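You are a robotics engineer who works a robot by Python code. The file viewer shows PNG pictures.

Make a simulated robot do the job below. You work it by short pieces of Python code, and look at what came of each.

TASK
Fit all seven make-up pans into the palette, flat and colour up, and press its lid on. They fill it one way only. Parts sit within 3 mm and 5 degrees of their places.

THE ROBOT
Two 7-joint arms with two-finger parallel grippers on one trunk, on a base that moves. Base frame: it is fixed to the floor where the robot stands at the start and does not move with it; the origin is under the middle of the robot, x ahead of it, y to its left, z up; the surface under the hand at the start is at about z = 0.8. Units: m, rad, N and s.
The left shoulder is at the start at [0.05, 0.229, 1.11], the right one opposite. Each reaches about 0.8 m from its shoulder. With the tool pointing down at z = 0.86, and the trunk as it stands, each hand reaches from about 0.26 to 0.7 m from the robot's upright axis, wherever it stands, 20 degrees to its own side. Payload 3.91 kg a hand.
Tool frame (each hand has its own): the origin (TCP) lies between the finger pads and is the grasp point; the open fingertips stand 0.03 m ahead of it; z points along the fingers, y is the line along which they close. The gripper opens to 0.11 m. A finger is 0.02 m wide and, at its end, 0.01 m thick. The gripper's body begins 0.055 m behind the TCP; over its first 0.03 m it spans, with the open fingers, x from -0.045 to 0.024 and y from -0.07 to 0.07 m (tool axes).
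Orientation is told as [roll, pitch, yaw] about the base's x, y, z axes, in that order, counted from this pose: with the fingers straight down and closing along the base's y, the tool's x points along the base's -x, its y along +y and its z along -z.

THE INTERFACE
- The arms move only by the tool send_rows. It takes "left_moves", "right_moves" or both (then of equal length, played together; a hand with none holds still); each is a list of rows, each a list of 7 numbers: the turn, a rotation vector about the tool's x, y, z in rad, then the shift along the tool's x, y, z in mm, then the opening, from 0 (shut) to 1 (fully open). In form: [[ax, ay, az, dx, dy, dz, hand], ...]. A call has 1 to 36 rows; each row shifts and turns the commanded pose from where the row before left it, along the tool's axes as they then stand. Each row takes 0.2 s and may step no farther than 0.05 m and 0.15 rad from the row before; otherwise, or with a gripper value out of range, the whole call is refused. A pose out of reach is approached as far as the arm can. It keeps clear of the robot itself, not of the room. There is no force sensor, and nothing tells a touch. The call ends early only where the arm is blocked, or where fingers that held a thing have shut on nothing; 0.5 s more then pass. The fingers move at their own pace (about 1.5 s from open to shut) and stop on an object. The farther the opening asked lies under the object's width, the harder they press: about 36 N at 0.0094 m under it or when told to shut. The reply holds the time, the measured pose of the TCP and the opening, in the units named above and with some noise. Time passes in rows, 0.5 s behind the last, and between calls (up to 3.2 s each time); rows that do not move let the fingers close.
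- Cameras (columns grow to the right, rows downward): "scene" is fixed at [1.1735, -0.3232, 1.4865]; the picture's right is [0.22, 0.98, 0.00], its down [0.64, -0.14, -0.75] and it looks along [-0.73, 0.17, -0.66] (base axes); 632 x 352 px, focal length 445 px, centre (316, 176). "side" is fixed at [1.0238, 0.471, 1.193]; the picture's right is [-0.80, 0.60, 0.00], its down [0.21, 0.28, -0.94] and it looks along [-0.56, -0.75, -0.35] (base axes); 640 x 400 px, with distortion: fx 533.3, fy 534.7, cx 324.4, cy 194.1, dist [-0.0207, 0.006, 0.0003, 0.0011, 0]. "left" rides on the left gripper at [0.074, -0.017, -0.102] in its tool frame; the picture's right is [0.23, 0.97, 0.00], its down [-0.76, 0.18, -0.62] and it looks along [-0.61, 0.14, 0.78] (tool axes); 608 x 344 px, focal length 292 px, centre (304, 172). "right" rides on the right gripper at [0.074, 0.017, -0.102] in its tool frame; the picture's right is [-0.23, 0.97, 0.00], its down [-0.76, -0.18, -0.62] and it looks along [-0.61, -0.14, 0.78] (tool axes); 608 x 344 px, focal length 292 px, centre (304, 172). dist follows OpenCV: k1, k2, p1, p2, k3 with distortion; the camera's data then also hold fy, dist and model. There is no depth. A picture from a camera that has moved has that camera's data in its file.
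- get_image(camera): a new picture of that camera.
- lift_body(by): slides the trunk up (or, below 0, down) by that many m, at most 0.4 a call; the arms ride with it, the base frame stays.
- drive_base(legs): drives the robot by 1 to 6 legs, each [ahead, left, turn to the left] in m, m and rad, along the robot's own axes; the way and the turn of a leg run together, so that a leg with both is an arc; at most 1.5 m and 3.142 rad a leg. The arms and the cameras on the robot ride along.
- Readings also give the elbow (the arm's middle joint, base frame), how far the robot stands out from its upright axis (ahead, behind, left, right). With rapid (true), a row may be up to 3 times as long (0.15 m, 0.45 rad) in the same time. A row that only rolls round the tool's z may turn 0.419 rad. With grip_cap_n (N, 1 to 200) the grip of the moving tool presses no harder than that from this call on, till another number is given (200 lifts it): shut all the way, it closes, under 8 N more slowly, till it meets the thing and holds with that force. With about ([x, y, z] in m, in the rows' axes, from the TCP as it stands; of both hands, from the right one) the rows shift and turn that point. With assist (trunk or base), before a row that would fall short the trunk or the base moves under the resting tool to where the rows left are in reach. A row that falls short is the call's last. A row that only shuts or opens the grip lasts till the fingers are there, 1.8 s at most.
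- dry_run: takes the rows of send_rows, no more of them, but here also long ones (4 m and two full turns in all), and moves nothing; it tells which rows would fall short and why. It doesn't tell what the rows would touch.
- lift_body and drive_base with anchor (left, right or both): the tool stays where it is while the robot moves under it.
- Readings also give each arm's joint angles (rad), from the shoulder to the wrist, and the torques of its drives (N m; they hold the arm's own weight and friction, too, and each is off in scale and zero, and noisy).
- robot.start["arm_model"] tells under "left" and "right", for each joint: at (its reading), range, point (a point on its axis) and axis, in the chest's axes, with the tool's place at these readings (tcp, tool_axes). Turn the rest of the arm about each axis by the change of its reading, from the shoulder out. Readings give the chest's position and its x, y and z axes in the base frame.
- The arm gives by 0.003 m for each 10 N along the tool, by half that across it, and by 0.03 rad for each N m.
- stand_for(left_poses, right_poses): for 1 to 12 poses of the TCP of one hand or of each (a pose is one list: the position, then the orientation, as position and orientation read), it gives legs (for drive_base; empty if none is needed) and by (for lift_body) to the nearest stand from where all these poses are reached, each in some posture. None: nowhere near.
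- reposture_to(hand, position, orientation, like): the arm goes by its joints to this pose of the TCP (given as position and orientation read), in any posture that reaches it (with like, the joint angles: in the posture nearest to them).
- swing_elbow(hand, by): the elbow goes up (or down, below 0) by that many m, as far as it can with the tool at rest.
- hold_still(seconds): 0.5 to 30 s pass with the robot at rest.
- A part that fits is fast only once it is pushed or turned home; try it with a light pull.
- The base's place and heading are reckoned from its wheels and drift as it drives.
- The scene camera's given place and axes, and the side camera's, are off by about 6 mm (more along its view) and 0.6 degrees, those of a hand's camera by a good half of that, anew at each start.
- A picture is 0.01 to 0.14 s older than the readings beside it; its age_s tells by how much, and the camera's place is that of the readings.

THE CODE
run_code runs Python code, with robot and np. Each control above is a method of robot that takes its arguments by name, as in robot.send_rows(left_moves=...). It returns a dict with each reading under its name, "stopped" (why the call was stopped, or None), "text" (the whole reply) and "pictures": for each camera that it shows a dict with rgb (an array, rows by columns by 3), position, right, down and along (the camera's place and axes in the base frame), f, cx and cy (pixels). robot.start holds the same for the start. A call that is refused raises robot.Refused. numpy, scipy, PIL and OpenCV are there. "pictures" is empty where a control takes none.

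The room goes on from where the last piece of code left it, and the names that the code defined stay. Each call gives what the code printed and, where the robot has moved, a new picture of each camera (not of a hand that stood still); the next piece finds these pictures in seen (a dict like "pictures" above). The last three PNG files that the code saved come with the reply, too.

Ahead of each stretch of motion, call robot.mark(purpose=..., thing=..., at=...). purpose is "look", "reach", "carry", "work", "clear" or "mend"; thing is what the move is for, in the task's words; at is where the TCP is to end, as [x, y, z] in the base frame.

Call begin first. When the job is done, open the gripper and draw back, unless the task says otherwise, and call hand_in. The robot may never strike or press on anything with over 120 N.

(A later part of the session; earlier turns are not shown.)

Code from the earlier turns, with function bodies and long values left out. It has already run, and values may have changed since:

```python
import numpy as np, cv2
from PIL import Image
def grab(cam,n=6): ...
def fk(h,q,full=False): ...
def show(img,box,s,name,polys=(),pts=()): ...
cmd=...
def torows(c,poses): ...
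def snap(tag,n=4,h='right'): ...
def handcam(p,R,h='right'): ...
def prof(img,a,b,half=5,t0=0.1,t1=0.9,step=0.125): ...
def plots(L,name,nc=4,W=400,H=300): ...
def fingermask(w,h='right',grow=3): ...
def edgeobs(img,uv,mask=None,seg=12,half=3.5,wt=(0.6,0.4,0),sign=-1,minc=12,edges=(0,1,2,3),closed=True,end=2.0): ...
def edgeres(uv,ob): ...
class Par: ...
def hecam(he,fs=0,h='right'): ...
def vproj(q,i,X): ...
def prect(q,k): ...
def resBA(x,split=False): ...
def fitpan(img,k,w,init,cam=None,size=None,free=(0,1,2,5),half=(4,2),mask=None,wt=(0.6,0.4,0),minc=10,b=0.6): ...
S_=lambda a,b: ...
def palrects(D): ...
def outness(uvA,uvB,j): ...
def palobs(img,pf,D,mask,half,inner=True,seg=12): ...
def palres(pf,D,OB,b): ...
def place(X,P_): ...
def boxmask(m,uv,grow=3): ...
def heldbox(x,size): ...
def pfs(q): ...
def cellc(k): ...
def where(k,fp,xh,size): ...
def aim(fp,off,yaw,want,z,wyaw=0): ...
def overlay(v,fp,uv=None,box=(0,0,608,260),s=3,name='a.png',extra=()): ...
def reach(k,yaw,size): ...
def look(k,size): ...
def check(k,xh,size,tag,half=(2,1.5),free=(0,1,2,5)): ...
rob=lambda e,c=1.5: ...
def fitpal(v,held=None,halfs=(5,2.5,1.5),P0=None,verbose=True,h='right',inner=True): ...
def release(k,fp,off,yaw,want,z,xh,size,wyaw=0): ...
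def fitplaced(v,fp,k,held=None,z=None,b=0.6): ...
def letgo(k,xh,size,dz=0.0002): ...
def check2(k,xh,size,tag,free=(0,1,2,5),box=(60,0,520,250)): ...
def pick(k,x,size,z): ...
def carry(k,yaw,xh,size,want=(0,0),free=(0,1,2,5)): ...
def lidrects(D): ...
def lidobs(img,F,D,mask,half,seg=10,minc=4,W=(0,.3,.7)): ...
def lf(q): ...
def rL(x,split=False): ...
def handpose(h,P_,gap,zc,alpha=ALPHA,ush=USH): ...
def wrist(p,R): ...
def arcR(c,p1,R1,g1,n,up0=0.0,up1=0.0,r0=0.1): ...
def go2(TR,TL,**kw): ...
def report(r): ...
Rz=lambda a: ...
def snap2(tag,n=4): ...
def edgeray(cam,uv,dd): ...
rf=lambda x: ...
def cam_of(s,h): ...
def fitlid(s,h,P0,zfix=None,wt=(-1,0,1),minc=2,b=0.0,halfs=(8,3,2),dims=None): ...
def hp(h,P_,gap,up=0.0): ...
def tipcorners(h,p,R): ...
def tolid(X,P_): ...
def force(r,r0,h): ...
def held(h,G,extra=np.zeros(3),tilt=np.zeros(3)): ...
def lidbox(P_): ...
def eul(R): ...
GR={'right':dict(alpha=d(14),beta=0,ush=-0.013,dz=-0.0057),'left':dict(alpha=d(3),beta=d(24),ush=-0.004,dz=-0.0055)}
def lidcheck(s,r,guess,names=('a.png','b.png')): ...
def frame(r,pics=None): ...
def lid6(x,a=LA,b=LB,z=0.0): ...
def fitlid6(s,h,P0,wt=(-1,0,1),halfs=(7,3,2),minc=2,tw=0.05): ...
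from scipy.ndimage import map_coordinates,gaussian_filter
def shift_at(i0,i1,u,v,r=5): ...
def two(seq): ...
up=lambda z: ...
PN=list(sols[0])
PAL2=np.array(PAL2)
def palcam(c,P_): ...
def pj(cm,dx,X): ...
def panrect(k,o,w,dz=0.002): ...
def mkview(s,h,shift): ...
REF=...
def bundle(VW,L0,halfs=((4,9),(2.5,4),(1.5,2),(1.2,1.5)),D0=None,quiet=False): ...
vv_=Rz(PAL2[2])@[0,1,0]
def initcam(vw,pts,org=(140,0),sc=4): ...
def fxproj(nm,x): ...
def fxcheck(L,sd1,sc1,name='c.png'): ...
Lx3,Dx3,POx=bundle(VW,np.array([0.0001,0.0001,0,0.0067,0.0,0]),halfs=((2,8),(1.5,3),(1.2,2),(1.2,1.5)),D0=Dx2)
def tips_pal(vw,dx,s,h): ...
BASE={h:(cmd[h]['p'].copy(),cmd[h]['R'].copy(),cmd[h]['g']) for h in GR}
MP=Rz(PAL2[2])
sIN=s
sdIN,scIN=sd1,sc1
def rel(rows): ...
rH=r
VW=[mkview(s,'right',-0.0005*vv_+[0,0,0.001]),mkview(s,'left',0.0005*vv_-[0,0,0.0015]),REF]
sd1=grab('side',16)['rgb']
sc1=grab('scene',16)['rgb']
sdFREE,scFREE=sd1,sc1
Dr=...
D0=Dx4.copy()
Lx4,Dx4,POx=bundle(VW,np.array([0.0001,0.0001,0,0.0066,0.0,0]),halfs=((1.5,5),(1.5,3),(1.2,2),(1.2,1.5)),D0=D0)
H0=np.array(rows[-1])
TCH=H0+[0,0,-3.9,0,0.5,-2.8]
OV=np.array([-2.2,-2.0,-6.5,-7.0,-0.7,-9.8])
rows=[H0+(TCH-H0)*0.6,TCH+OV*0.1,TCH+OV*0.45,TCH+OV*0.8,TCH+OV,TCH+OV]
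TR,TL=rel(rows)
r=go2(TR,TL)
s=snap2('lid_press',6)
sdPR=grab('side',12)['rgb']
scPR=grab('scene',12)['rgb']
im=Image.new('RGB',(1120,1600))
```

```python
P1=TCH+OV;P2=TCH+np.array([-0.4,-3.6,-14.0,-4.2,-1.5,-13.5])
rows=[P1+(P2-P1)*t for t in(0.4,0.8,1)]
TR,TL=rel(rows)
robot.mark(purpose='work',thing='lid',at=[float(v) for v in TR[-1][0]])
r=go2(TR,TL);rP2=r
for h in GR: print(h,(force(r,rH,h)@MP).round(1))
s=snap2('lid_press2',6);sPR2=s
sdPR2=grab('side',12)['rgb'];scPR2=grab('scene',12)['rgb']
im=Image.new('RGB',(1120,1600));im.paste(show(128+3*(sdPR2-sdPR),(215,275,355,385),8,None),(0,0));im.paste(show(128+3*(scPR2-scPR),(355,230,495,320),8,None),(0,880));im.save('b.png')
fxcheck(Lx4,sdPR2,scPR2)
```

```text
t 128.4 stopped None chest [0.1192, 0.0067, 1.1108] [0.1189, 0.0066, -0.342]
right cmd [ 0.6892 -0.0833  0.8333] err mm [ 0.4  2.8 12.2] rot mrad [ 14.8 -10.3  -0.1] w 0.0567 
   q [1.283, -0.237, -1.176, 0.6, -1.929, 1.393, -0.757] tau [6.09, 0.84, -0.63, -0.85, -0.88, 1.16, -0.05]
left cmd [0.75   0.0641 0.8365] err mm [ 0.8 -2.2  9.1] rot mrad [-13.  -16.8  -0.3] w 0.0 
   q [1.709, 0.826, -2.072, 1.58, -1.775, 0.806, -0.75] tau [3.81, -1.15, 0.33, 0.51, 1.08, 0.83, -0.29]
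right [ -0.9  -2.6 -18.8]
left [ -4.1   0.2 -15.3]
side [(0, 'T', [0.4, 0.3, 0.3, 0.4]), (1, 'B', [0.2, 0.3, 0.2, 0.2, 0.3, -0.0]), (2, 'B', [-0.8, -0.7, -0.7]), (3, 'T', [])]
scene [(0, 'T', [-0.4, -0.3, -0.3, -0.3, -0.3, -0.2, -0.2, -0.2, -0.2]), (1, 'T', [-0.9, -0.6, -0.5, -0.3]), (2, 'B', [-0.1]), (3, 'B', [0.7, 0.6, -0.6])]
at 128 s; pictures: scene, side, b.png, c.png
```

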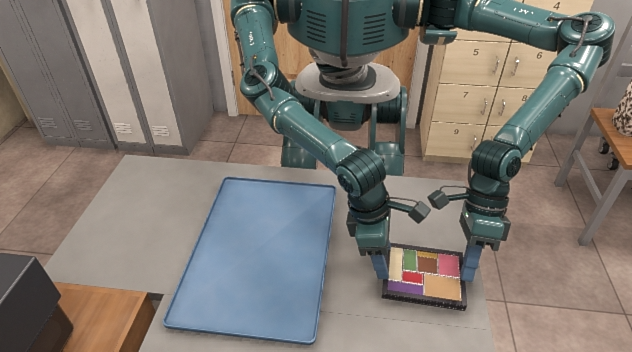

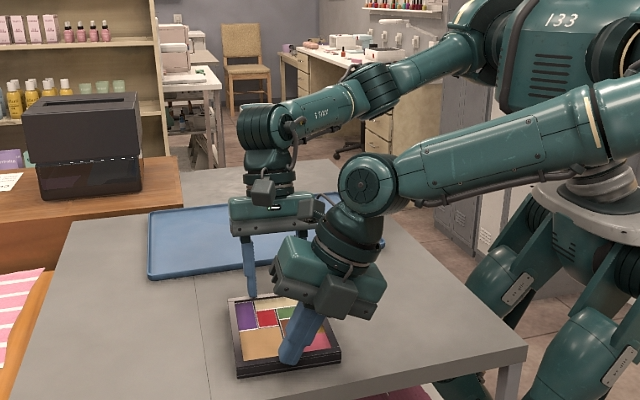

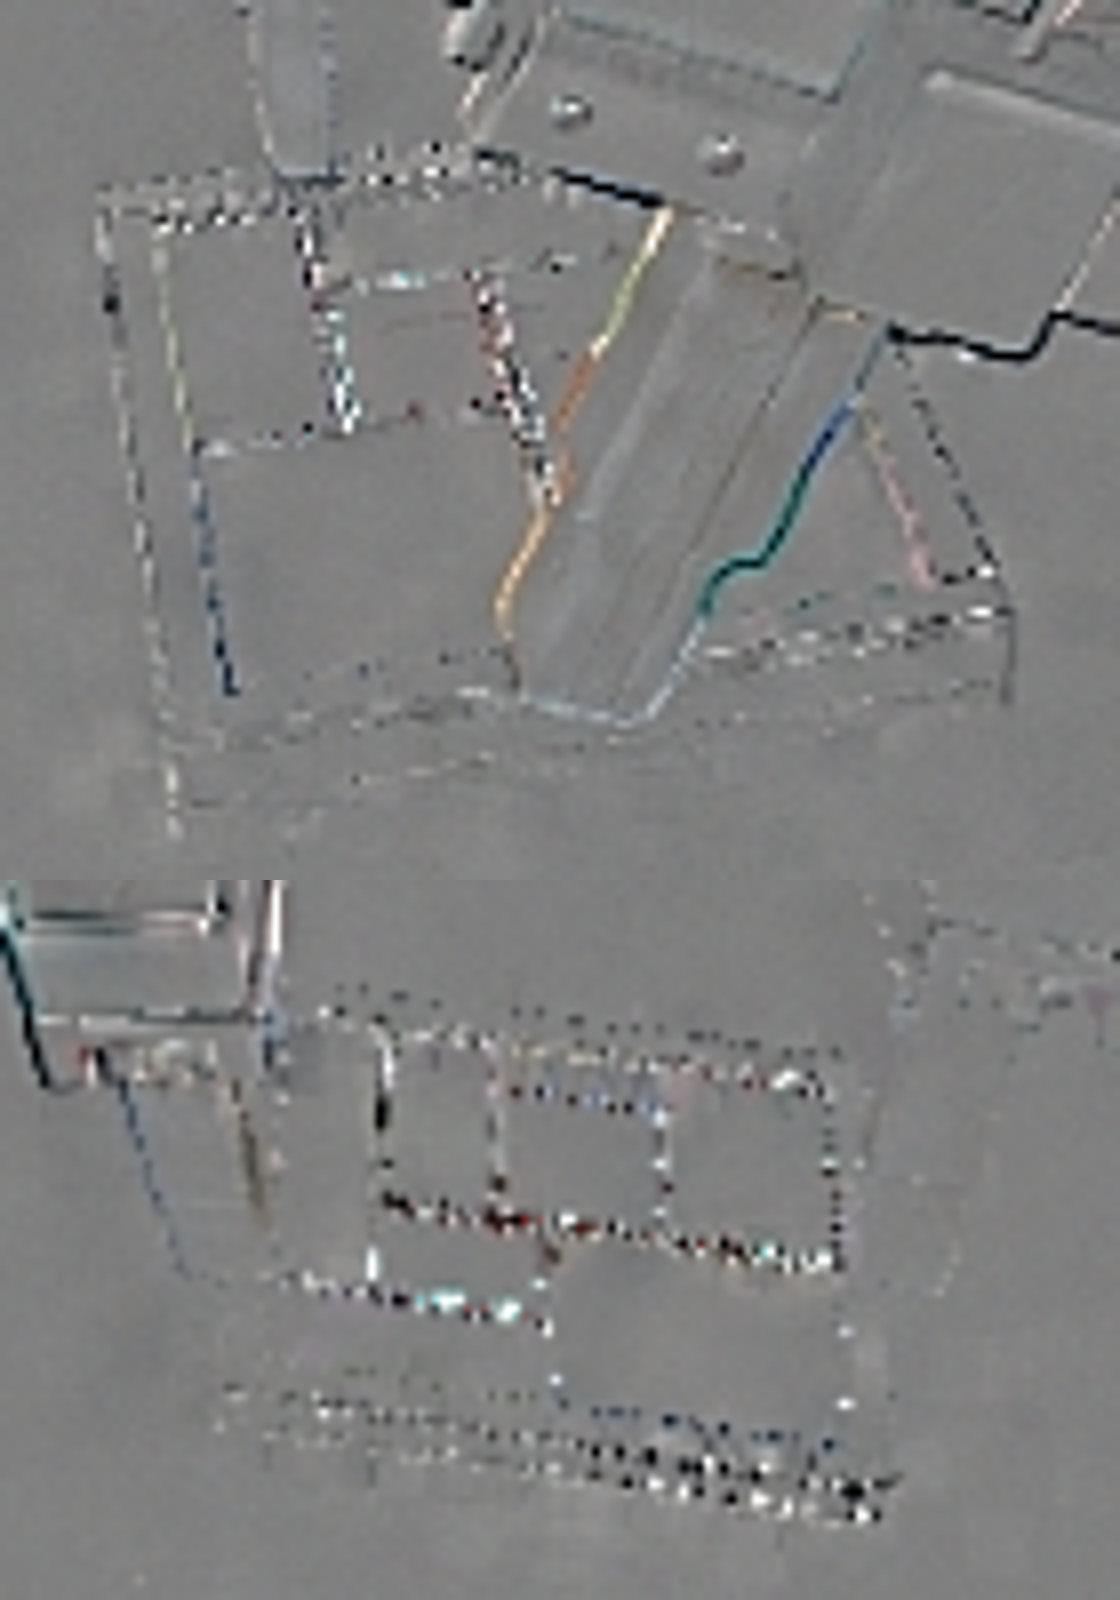

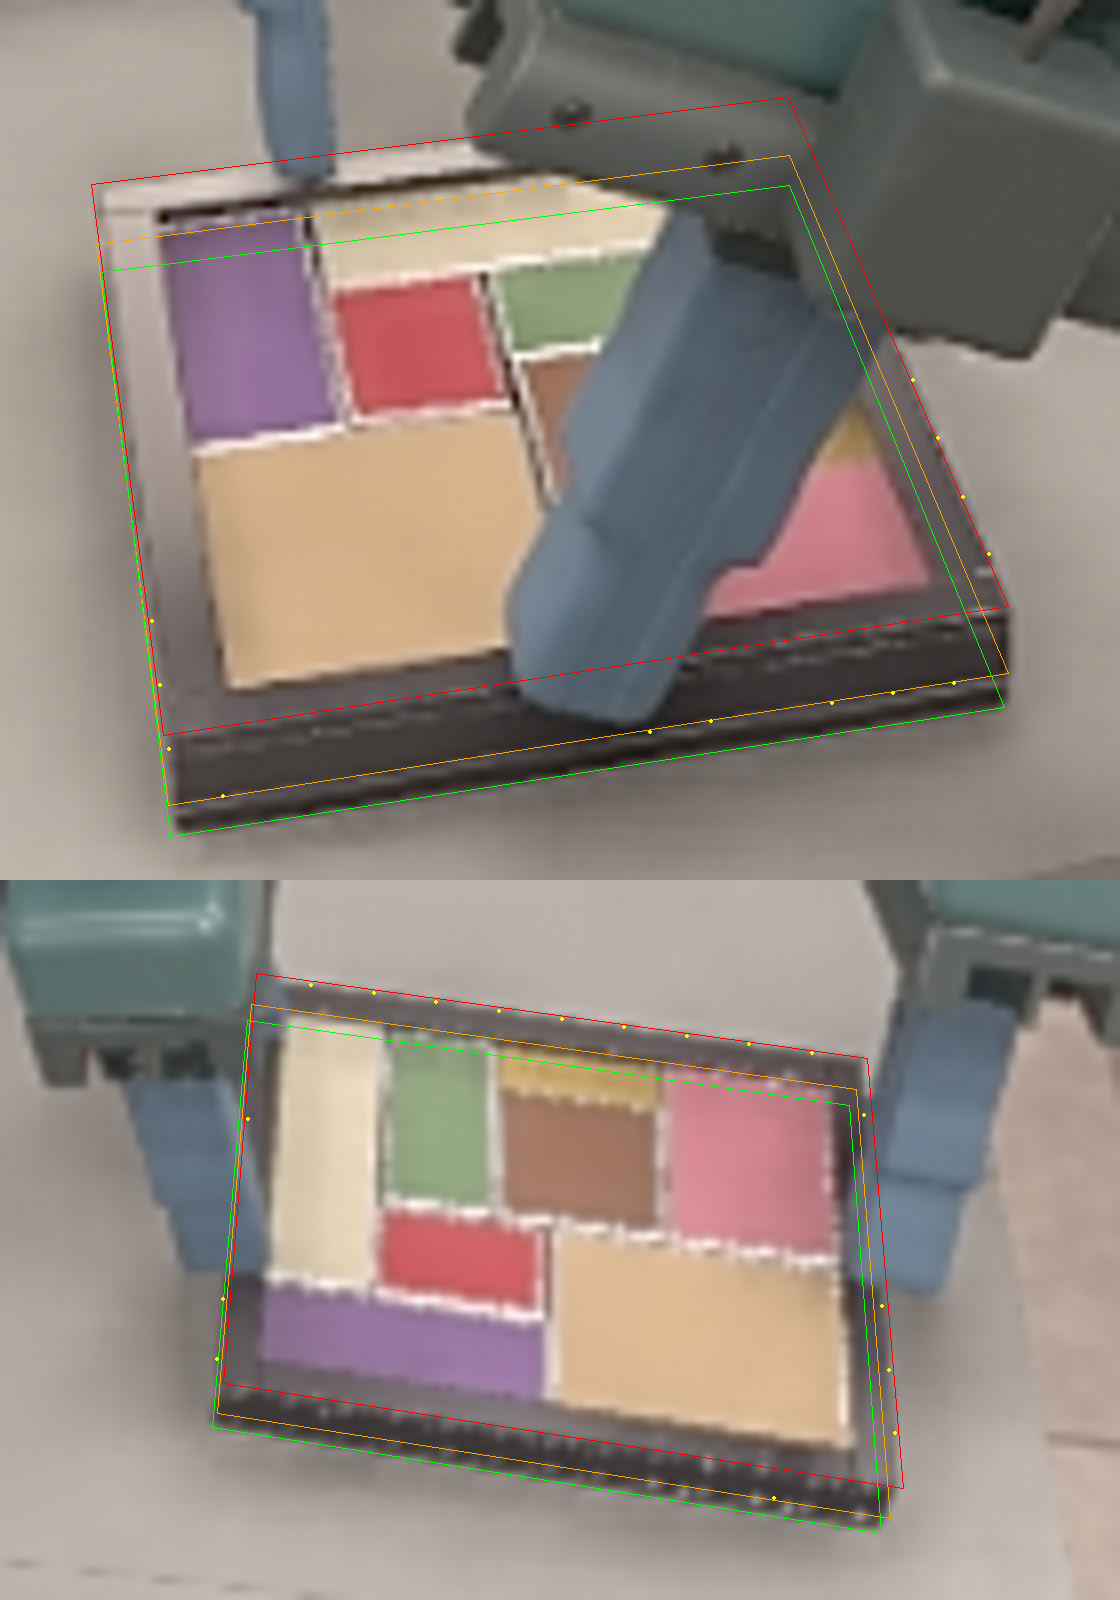

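```python
H1=TCH+np.array([-0.5,-0.5,2.0,-0.7,-0.5,2.0])
rows=[P2+(TCH-P2)*0.3,P2+(TCH-P2)*0.8,H1]
TR,TL=rel(rows)
robot.mark(purpose='clear',thing='lid',at=[float(v) for v in TR[-1][0]])
r=go2(TR,TL);rH2=r
s=snap2('lid_pressed',8);sON=s
sdON=grab('side',16)['rgb'];scON=grab('scene',16)['rgb']
VW=[mkview(s,'right',-0.0005*vv_+[0,0,0.001]),mkview(s,'left',0.0005*vv_-[0,0,0.0015]),REF]
def autoinit(vw,D):
    """coarse search of the camera shift on the pans' white rims"""
    g=vw['img'].min(2);g=g-gaussian_filter(g,3);X=[]
    for k in PN:
        q=panrect(k,POx[PN.index(k)],0.0003)
        for j in range(4): X+=[q[j]+(q[(j+1)%4]-q[j])*t for t in np.linspace(0.05,0.95,14)]
    X=np.array(X);X=X[(abs(X[:,0])<0.047)&(abs(X[:,1])<0.060)];best=[]
    for du_ in np.arange(-4,4.1,0.25):
        for dv_ in np.arange(-4,4.1,0.25):
            for dz_ in(-2,-1,0,1,2):
                d_=D+np.array([du_,dv_,dz_,0,0,0])/1000;U=pj(vw['cm'],d_,X)-0.5
                best.append((map_coordinates(g,[U[:,1],U[:,0]],order=1).sum(),tuple(d_)))
    return np.array(max(best)[1])
D0=Dx4.copy()
for i in(0,1): D0[i]=autoinit(VW[i],Dx4[i])
Lx5,Dx5,PO5=bundle(VW,np.array([0.0001,0.0001,0,0.0063,0.0,0]),halfs=((1.5,5),(1.5,3),(1.2,2),(1.2,1.5)),D0=D0)
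im=Image.new('RGB',(1120,1600));im.paste(show(128+3*(sdON-sdPR2),(215,275,355,385),8,None),(0,0));im.paste(show(128+3*(scON-scPR2),(355,230,495,320),8,None),(0,880));im.save('c.png')
for i,h in enumerate(GR):
    print(h,(tips_pal(VW[i],Dx5[i],s,h)*1000).round(1).tolist(),'\n   cmd',(tolid(tipcorners(h,cmd[h]['p'],cmd[h]['R']),PAL2)*1000).round(1).tolist())
print(H1)
```

```text
t 129.5 stopped None chest [0.1226, 0.0062, 1.1097] [0.119, 0.0066, -0.342]
right cmd [ 0.6904 -0.0804  0.8493] err mm [0.4 0.5 1.2] rot mrad [ 2.3  1.2 -1.6] w 0.0574 
   q [1.299, -0.244, -1.18, 0.595, -1.927, 1.414, -0.749] tau [15.7, -2.03, 3.65, 2.97, 0.12, -0.04, 0.04]
left cmd [0.7528 0.0618 0.852 ] err mm [0.5 0.9 0.5] rot mrad [-1.7 -1.  -1.2] w 0.0 
   q [1.723, 0.822, -2.063, 1.576, -1.744, 0.84, -0.773] tau [9.64, -1.95, 8.1, -1.23, -0.34, -0.81, -0.21]
lid in palette frame u,v,yaw,top z,tilt u,tilt v [ 0.06  0.33  1.87  6.37  0.97 -2.59] +- [0.11 0.11 1.53 0.3  3.98 4.5 ] rim 0.76
cams [[2.0, 2.2, -0.4, -1.4, 3.1, -6.1], [1.3, 0.6, 1.6, 0.8, -3.0, -4.7], [-0.0, 0.3, -0.0, -3.8, 0.3, 0.8]]
pans {'cream': [-0.21, -0.09, -0.74], 'green': [0.0, 0.47, 1.24], 'pink': [-0.19, 0.02, 0.44], 'brown': [-0.25, 0.53, -1.25], 'red': [0.4, -0.55, -1.22], 'orange': [0.18, 0.2, -0.8], 'purple': [-0.03, 0.52, -2.58]}
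right [('lid', [(0, 16, -0.08), (2, 2, 0.03), (3, 12, 0.13)]), ('cream', [(1, 18, 0.01), (2, 5, 0.03)]), ('green', [(1, 6, 0.04), (2, 4, -0.01), (3, 12, -0.01)]), ('red', [(0, 4, -0.02), (2, 3, -0.09), (3, 6, 0.01)]), ('purple', [(0, 10, 0.04)])]
left [('lid', [(0, 21, 0.01), (1, 18, 0.03), (2, 9, -0.06)]), ('pink', [(2, 9, 0.1), (3, 14, 0.09)]), ('brown', [(0, 6, 0.02), (1, 10, 0.07), (2, 2, 0.32)]), ('orange', [(0, 13, 0.05)])]
ref [('cream', [(1, 6, -0.22)]), ('green', [(0, 4, -0.02), (1, 6, -0.1)]), ('pink', [(0, 7, 0.07), (2, 3, -0.16), (3, 13, -0.07)]), ('brown', [(0, 9, -0.08), (1, 10, -0.03), (2, 9, -0.13), (3, 4, 0.11)]), ('red', [(0, 7, -0.22), (1, 5, -0.08), (2, 7, -0.16), (3, 5, -0.13)]), ('orange', [(0, 10, 0.03), (2, 7, 0.14), (3, 13, 0.03)]), ('purple', [(0, 2, -0.04), (1, 6, 0.01), (2, 5, 0.19)]), ('ot', [(0, 27, 0.0)]), ('lt', [(2, 17, -0.11)]), ('ot', [(3, 8, -0.18)])]
right [[29.8, -61.3, 11.9], [-46.2, -61.9, 12.3], [30.0, -80.7, 7.1], [-46.0, -81.3, 7.5]] 
   cmd [[28.2, -62.8, 11.4], [-47.8, -64.0, 11.4], [28.5, -82.2, 6.6], [-47.5, -83.4, 6.6]]
left [[-3.9, 64.2, 10.1], [14.4, 64.4, 18.3], [-3.7, 84.2, 9.1], [14.6, 84.4, 17.3]] 
   cmd [[-5.5, 63.2, 9.9], [12.8, 63.5, 18.1], [-5.4, 83.1, 9.0], [12.9, 83.5, 17.1]]
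[ 4.   3.   8.1  9.8  1.5 11.7]
at 129 s; pictures: scene, right, left, side, a.png, b.png, c.png
```

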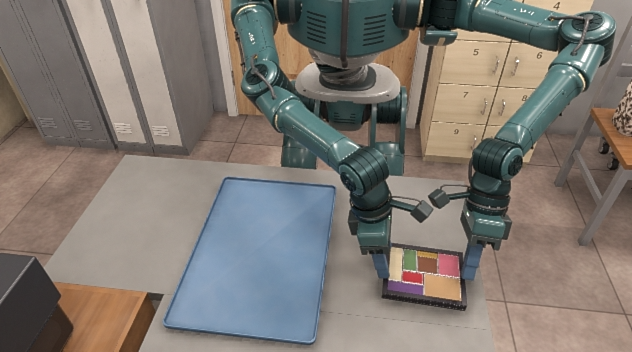

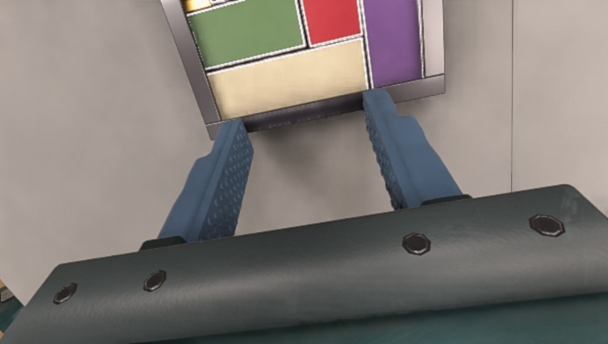

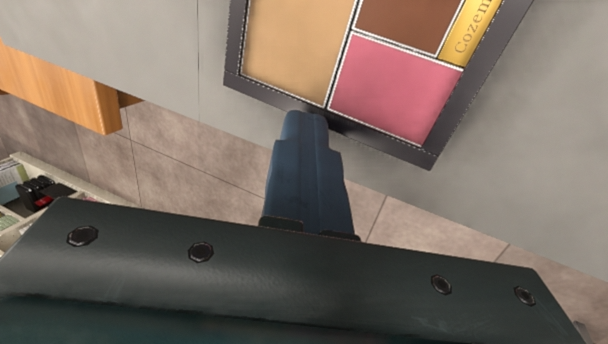

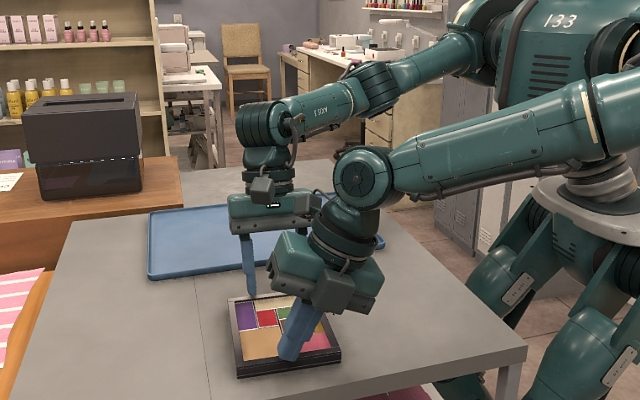

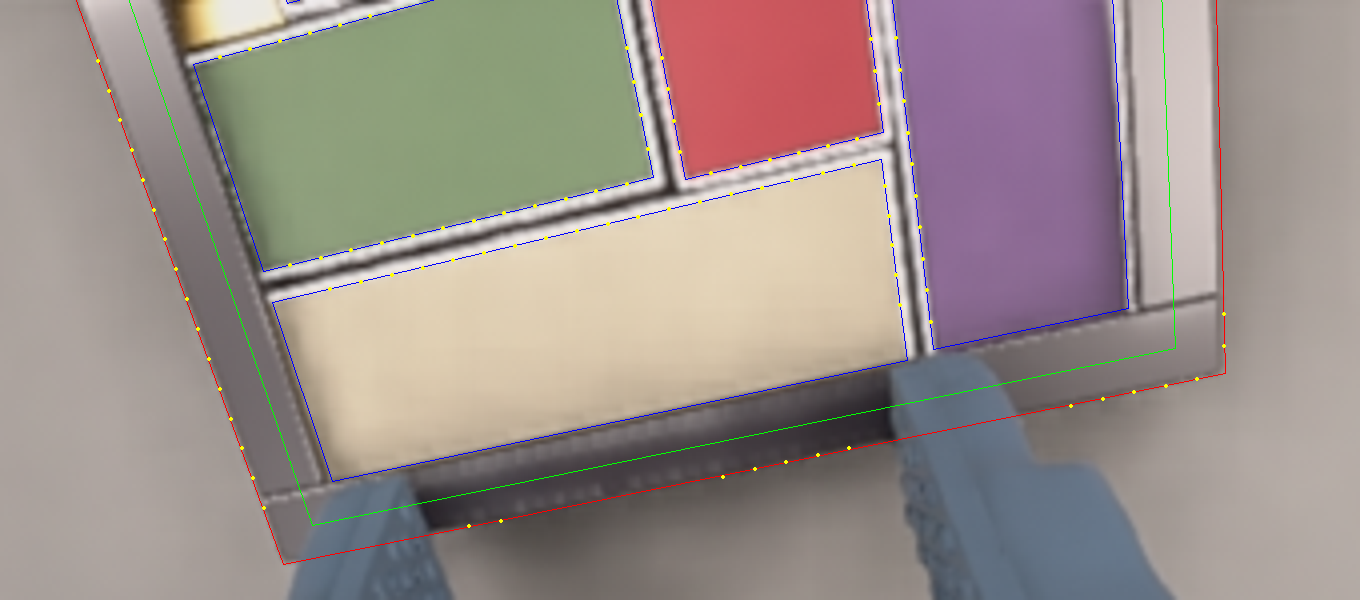

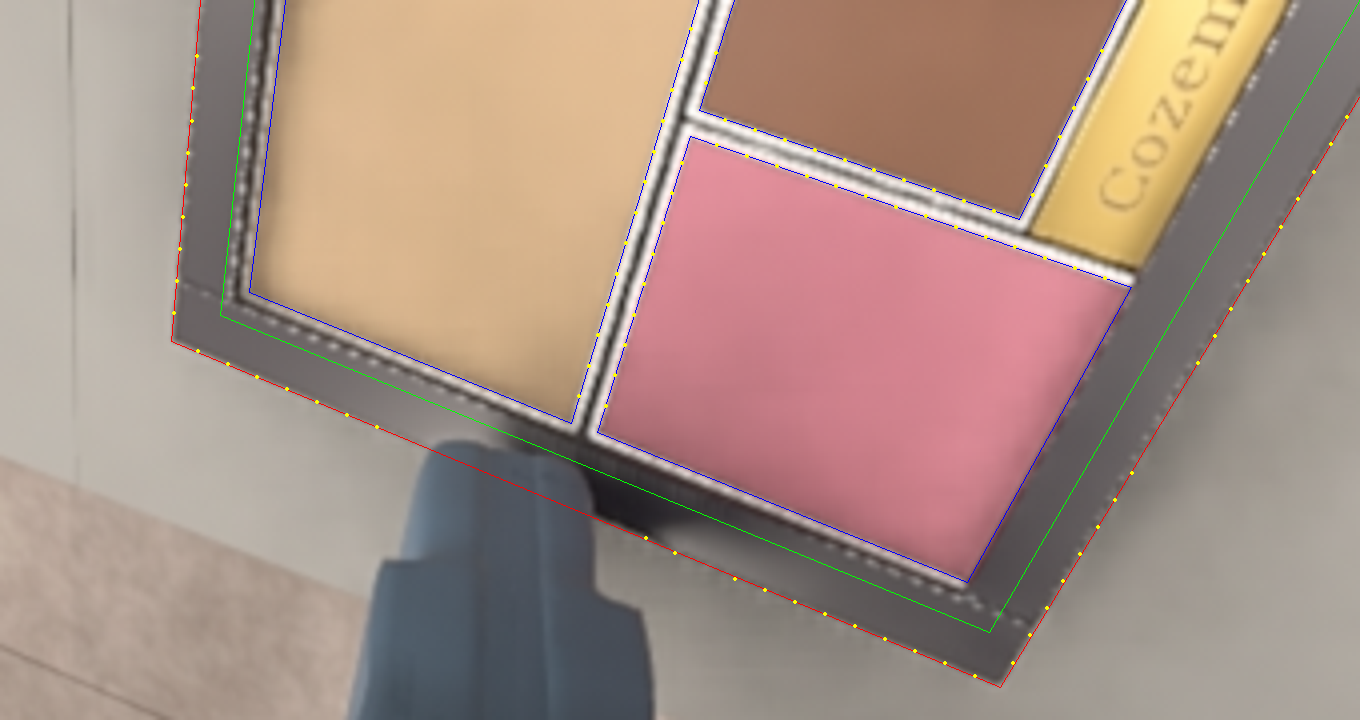

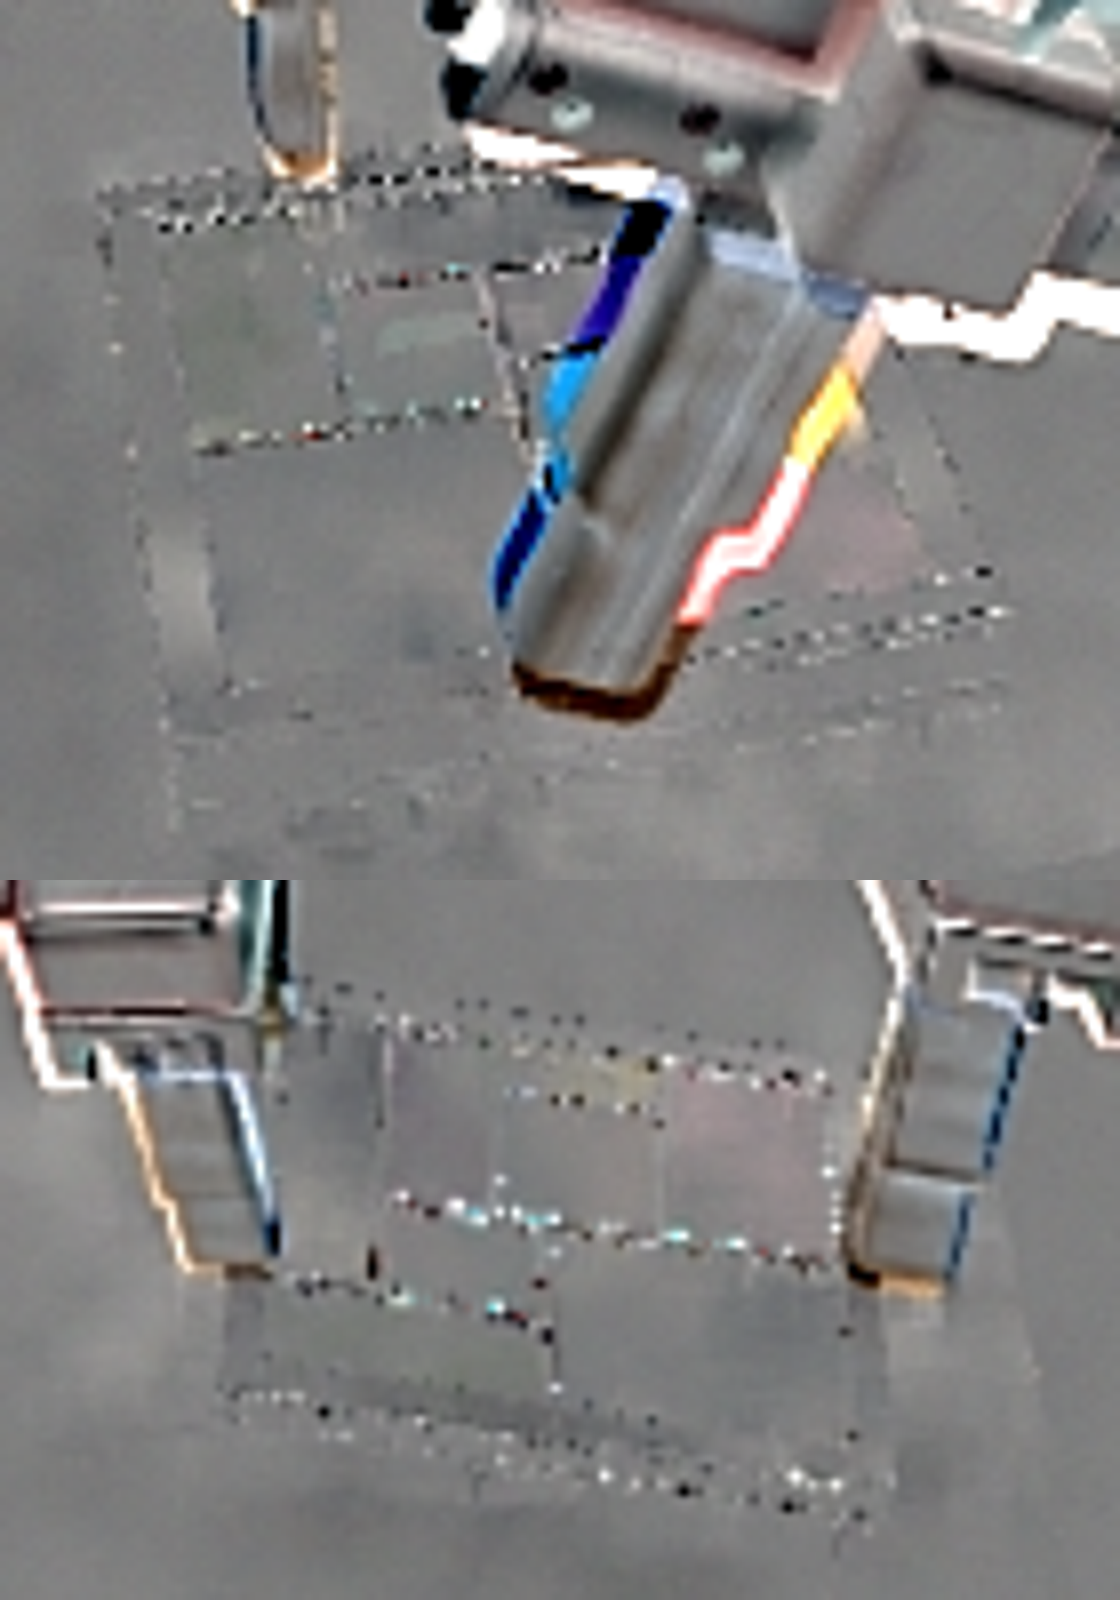

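```python
rows=[(3,-4,8.6, 8,-5,12),(1.5,-10.5,7, 4,-10.5,9.5),(0,-10.5,2, 0.5,-10.2,3),(-0.7,-8,-0.7, -0.7,-7.3,0),(-0.7,-4,-0.7, -0.7,-3,0),(-0.7,-0.5,-0.7, -0.7,0.5,0),(-0.7,-0.5,0.8, -0.7,0.5,1.5),(-0.7,-0.5,2.8, -0.7,0.5,3.5)]
TR,TL=rel(rows)
robot.mark(purpose='work',thing='lid',at=[float(v) for v in TR[-1][0]])
r=go2(TR,TL);rPL=r
for h in GR: print(h,(force(r,rH2,h)@MP).round(1))
s=snap2('lid_pull',8);sPL=s
sdPL=grab('side',12)['rgb'];scPL=grab('scene',12)['rgb']
VW=[mkview(s,'right',-0.007*vv_),mkview(s,'left',0.0075*vv_-[0,0,0.0015]),REF]
D0=Dx3.copy()
for i in(0,1): D0[i]=autoinit(VW[i],Dx3[i]-[0,0,0.001,0,0,0])
Lx6,Dx6,PO6=bundle(VW,np.array([0.0001,0.0001,0,0.0075,0.0,0]),halfs=((1.5,8),(1.5,3),(1.2,2),(1.2,1.5)),D0=D0)
for i,h in enumerate(GR): print(h,(tips_pal(VW[i],Dx6[i],s,h)*1000).round(1).tolist())
im=Image.new('RGB',(1120,1760));im.paste(show(255*(sdPL/255)**0.7,(215,275,355,385),8,None),(0,0));im.paste(show(128+3*(sdPL-sdON),(215,275,355,385),8,None),(0,880));im.save('c.png')
```

```text
t 131.4 stopped None chest [0.1229, 0.0061, 1.1098] [0.119, 0.0066, -0.342]
right cmd [ 0.6847 -0.0818  0.844 ] err mm [-0.6 -4.7 -1.9] rot mrad [-14.5  10.3  -7.2] w 0.0574 
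   q [1.278, -0.209, -1.197, 0.656, -1.936, 1.424, -0.717] tau [17.74, -9.17, 5.84, 5.66, 1.76, -2.03, -0.06]
left cmd [0.7435 0.0669 0.8438] err mm [ 0.9  6.4 -3. ] rot mrad [17.3 -4.9  9.6] w 0.0 
   q [1.71, 0.848, -2.075, 1.613, -1.798, 0.84, -0.733] tau [9.9, -7.14, 12.5, 1.89, 1.43, -2.7, -0.17]
right [ 0.3 11.4  2.6]
left [ -2.6 -12.1   4.4]
lid in palette frame u,v,yaw,top z,tilt u,tilt v [ 0.08  0.28  1.72  6.22  1.19 -1.31] +- [0.12 0.11 1.55 0.43 4.91 4.41] rim 0.76
cams [[5.0, 3.0, -3.5, -2.8, 3.0, -6.8], [2.2, 0.0, -2.1, 1.3, -2.1, -3.9], [-0.0, 0.3, -0.1, -3.7, 0.6, 0.9]]
pans {'cream': [-0.25, -0.0, -0.68], 'green': [0.02, 0.44, 1.37], 'pink': [-0.17, -0.02, 0.89], 'brown': [-0.26, 0.51, -1.19], 'red': [0.41, -0.56, -0.84], 'orange': [0.18, 0.19, -0.26], 'purple': [-0.08, 0.51, -4.89]}
right [('lid', [(0, 16, -0.09), (2, 5, 0.03), (3, 10, 0.17)]), ('cream', [(1, 21, 0.02), (2, 6, -0.01)]), ('green', [(2, 1, 0.01), (3, 13, -0.02)]), ('red', [(0, 1, 0.11), (3, 6, 0.05)]), ('purple', [(0, 7, 0.06)])]
left [('lid', [(0, 19, 0.04), (1, 21, 0.03), (2, 7, -0.14)]), ('pink', [(2, 10, 0.14), (3, 15, 0.11)]), ('brown', [(0, 3, 0.07), (1, 10, 0.08)]), ('orange', [(0, 10, 0.09)])]
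ref [('cream', [(1, 6, -0.37)]), ('green', [(0, 4, -0.01), (1, 6, -0.1)]), ('pink', [(0, 7, 0.11), (2, 3, -0.21), (3, 13, -0.12)]), ('brown', [(0, 9, -0.12), (1, 10, -0.06), (2, 9, -0.09), (3, 4, 0.12)]), ('red', [(0, 7, -0.22), (1, 5, -0.08), (2, 7, -0.17), (3, 5, -0.15)]), ('orange', [(0, 10, 0.02), (2, 7, 0.11), (3, 13, 0.03)]), ('purple', [(0, 2, -0.03), (1, 6, 0.01), (2, 5, 0.21)]), ('ot', [(0, 27, -0.0)]), ('lt', [(2, 17, -0.12)]), ('ot', [(3, 8, -0.19)])]
right [[28.1, -71.2, 2.3], [-47.9, -71.3, 2.9], [28.1, -90.7, -2.1], [-47.9, -90.8, -1.6]]
left [[-13.5, 72.3, -2.0], [4.8, 72.6, 6.1], [-13.5, 92.3, -2.6], [4.7, 92.6, 5.5]]
at 131 s; pictures: scene, right, left, side, a.png, b.png, c.png
```

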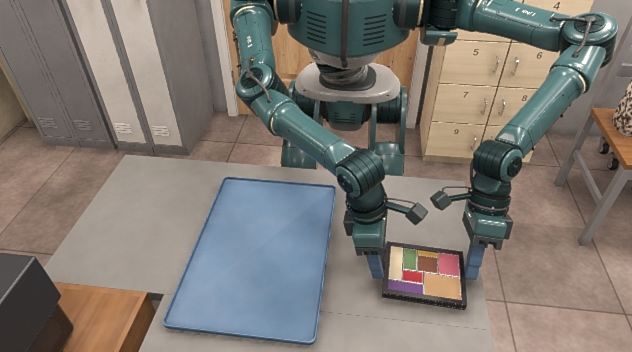

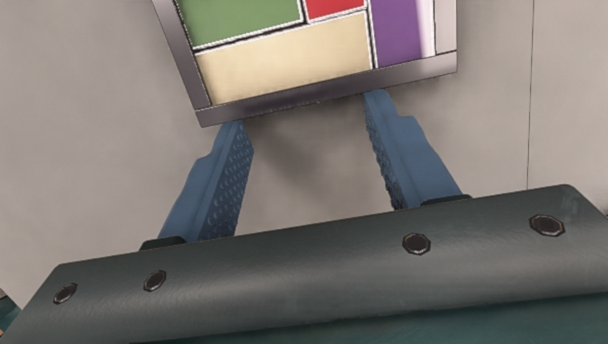

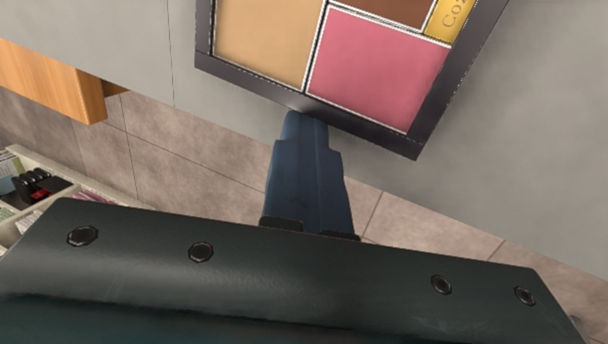

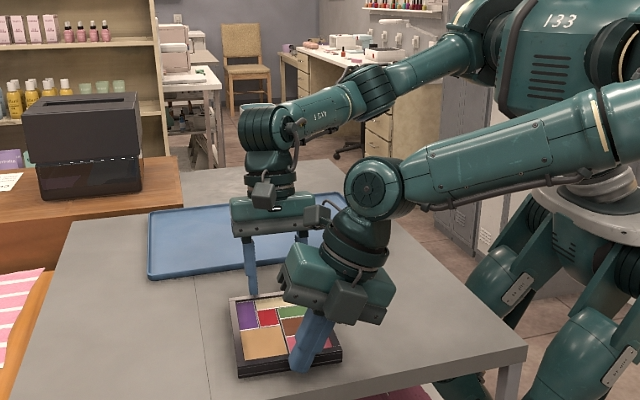

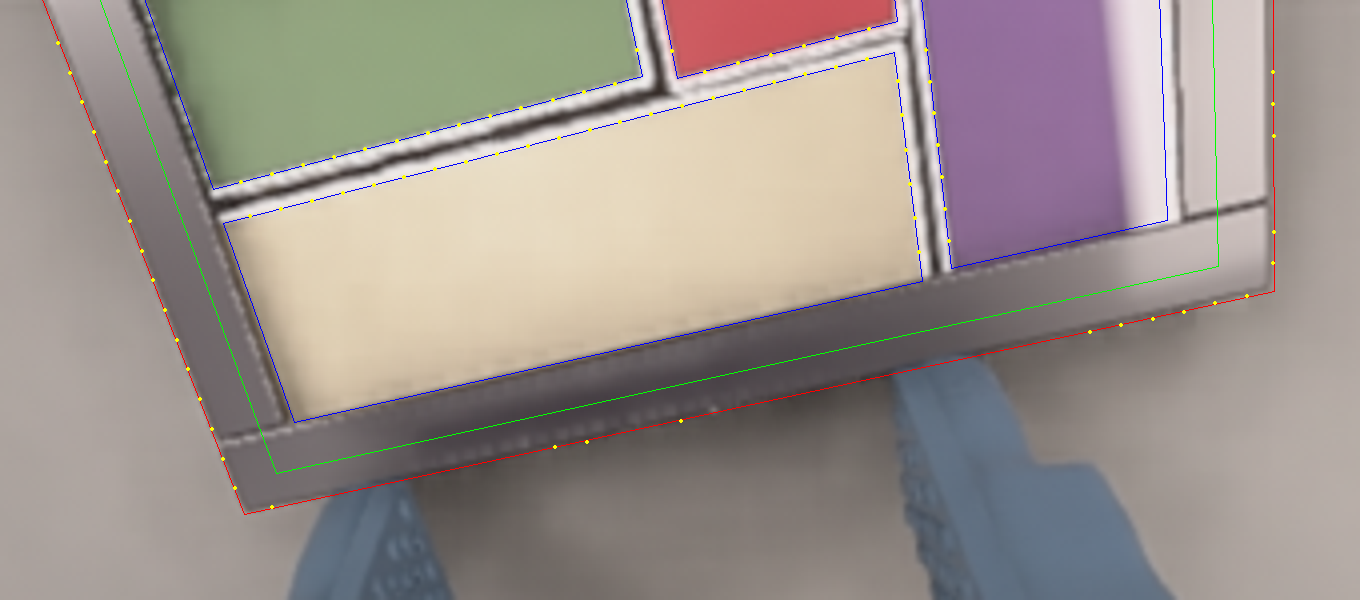

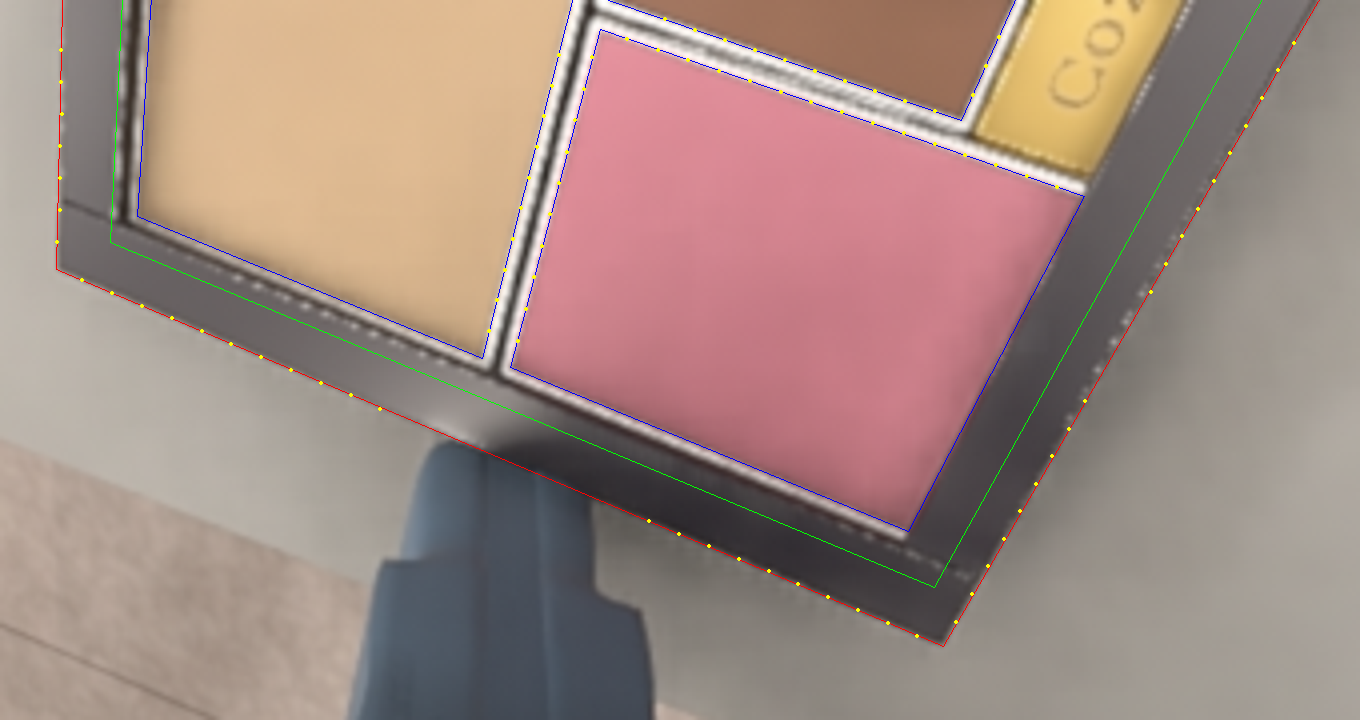

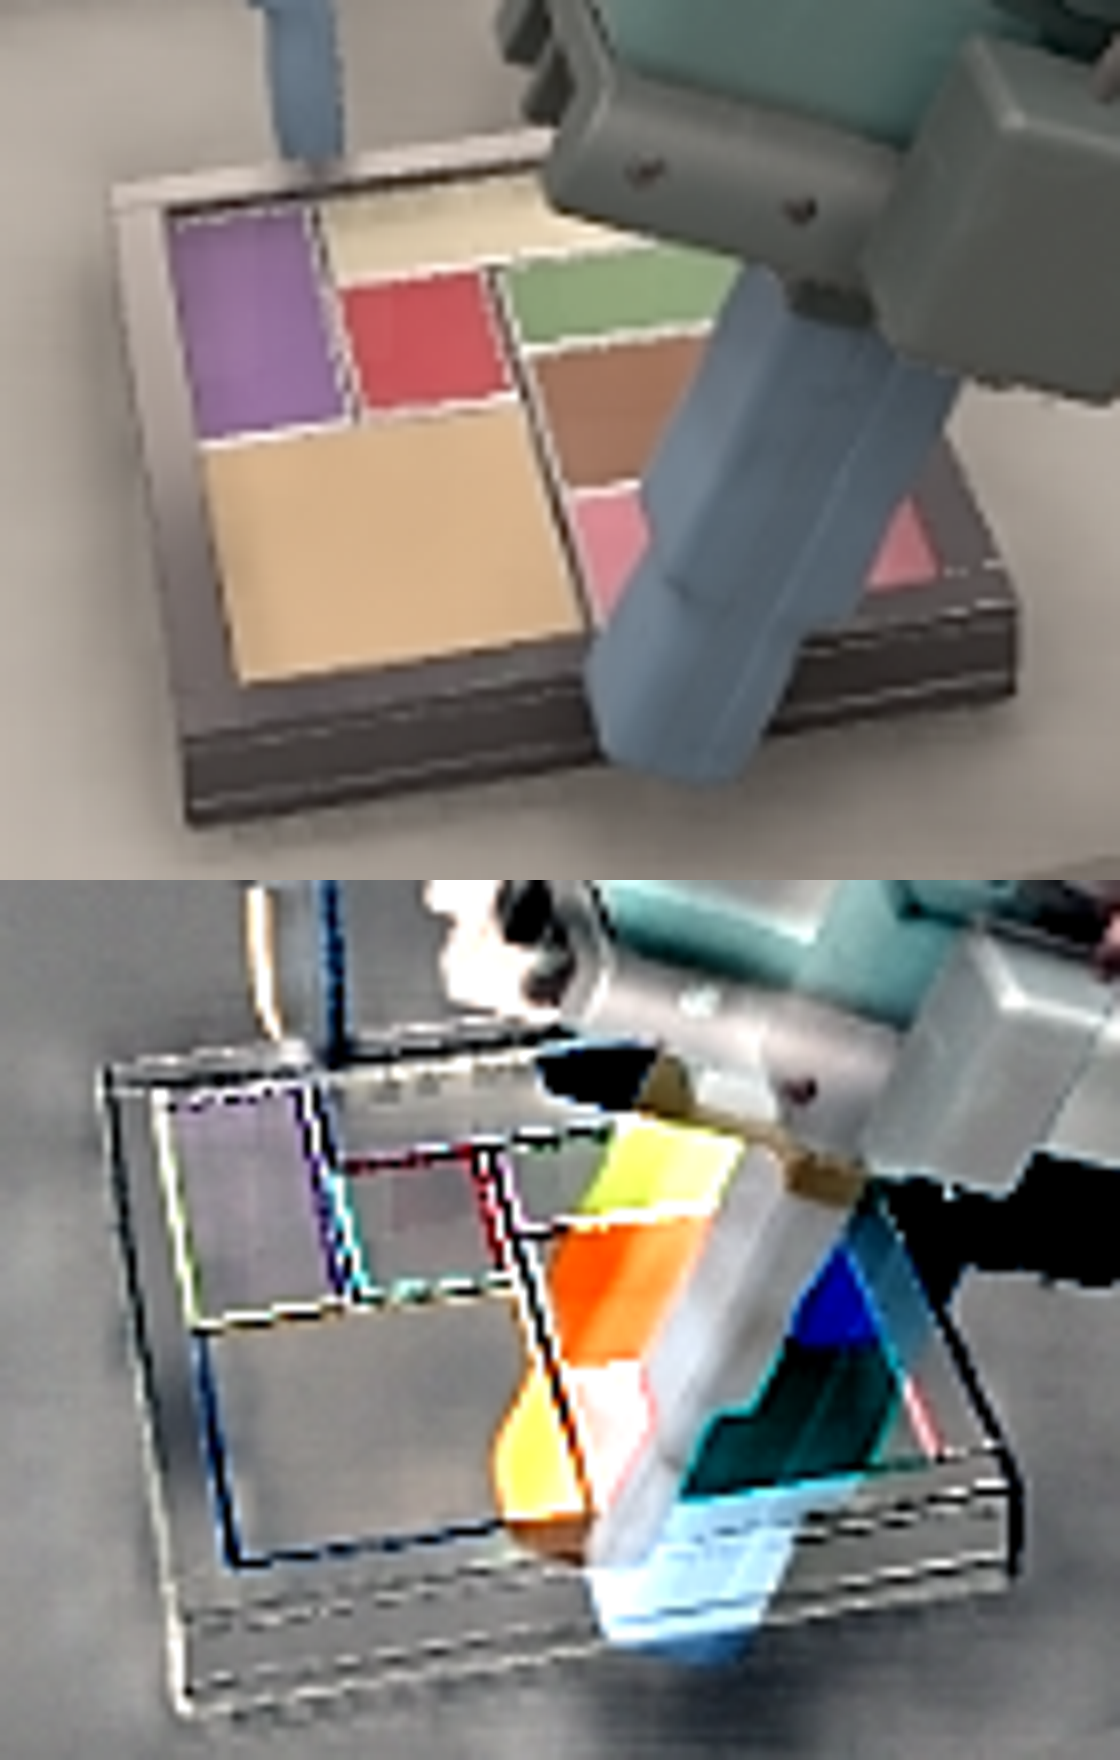

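```python
rows=[(-0.7,-0.5,0.8, -0.7,0.5,1.3),(-0.7,-2,-0.7, -0.7,-1.3,-0.2),(-0.7,-6.5,-0.9, -0.7,-6.3,-0.5),(-1,-13,0.5, -1,-13,1),
      (-4,-22,10, -4,-21,11),(-12,-33,28, -12,-28,30),(-24,-44,50, -24,-34,54),(-37,-53,72, -37,-39,77),(-48,-60,89, -48,-43,95),(-56,-64,100, -56,-45,106),(-60,-66,104, -60,-46,110)]
TR,TL=rel(rows)
gr=[0,0,0,0,0.15,0.4,0.7,1,1,1,1];gl=[0,0,0,0,0,0.3,0.7,1,1,1,1]
g0=BASE['right'][2]
TR=[(p,R,g0+(1-g0)*a) for (p,R,g),a in zip(TR,gr)];TL=[(p,R,a) for (p,R,g),a in zip(TL,gl)]
dr=robot.dry_run(right_moves=torows(cmd['right'],TR),left_moves=torows(cmd['left'],TL));print(dr['text'])
assert 'every row' in dr['text']
robot.mark(purpose='clear',thing='lid',at=[float(v) for v in TR[-1][0]])
r=go2(TR,TL)
sdE=grab('side',12)['rgb'];scE=grab('scene',12)['rgb']
im=Image.new('RGB',(1120,1600));im.paste(show(255*(sdE/255)**0.7,(215,275,355,385),8,None),(0,0));im.paste(show(255*(scE/255)**0.7,(355,230,495,320),8,None),(0,880));im.save('c.png')
for nm,(u_,v_) in dict(pans=(260,328),pans2=(278,310),lidfar=(235,301),lidnear=(244,360),lidnear2=(331,348),base=(238,378),base2=(341,362)).items():
    print(nm,shift_at(sdON,sdE,u_,v_,3).round(2),shift_at(sdFREE,sdE,u_,v_,3).round(2))
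rr_=robot.get_image(camera='left');print(rr_['left_gripper_width'],rr_['right_gripper_width'])
```

```text
every row is in reach
t 134.1 stopped None chest [0.1227, 0.0061, 1.1096] [0.119, 0.0066, -0.342]
right cmd [ 0.6042 -0.1182  0.9452] err mm [-0.6 -0.6 -0.9] rot mrad [-4.  -3.6 -3.3] w 0.1099 
   q [1.293, 0.119, -1.1, 1.367, -1.861, 1.698, -0.382] tau [14.73, -1.08, 6.28, 2.22, 0.12, -0.12, 0.05]
left cmd [0.7076 0.1332 0.9503] err mm [0.6 0.1 1.1] rot mrad [-0.8 -1.4 -2.2] w 0.1099 
   q [1.97, 1.136, -2.021, 1.868, -1.665, 1.079, -0.878] tau [7.41, -4.17, 8.29, -1.26, -0.16, -0.76, -0.21]
pans [0.   0.   0.88] [0.   0.   0.85]
pans2 [0.   0.   0.94] [0.   0.   0.95]
lidfar [0.   0.   0.92] [0.   0.   0.84]
lidnear [0.   0.   0.83] [0.   0.   0.74]
lidnear2 [0.   0.   0.78] [0.   0.   0.72]
base [0.   0.   0.93] [0.   0.   0.86]
base2 [0.   0.   1.02] [ 0.   -0.    1.03]
Traceback (most recent call last):
  File "code98", line 16, in <module>
    rr_=robot.get_image(camera='left');print(rr_['left_gripper_width'],rr_['right_gripper_width'])
                                             ~~~^^^^^^^^^^^^^^^^^^^^^^
KeyError: 'left_gripper_width'
at 134 s; pictures: scene, right, left, side, c.png
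```

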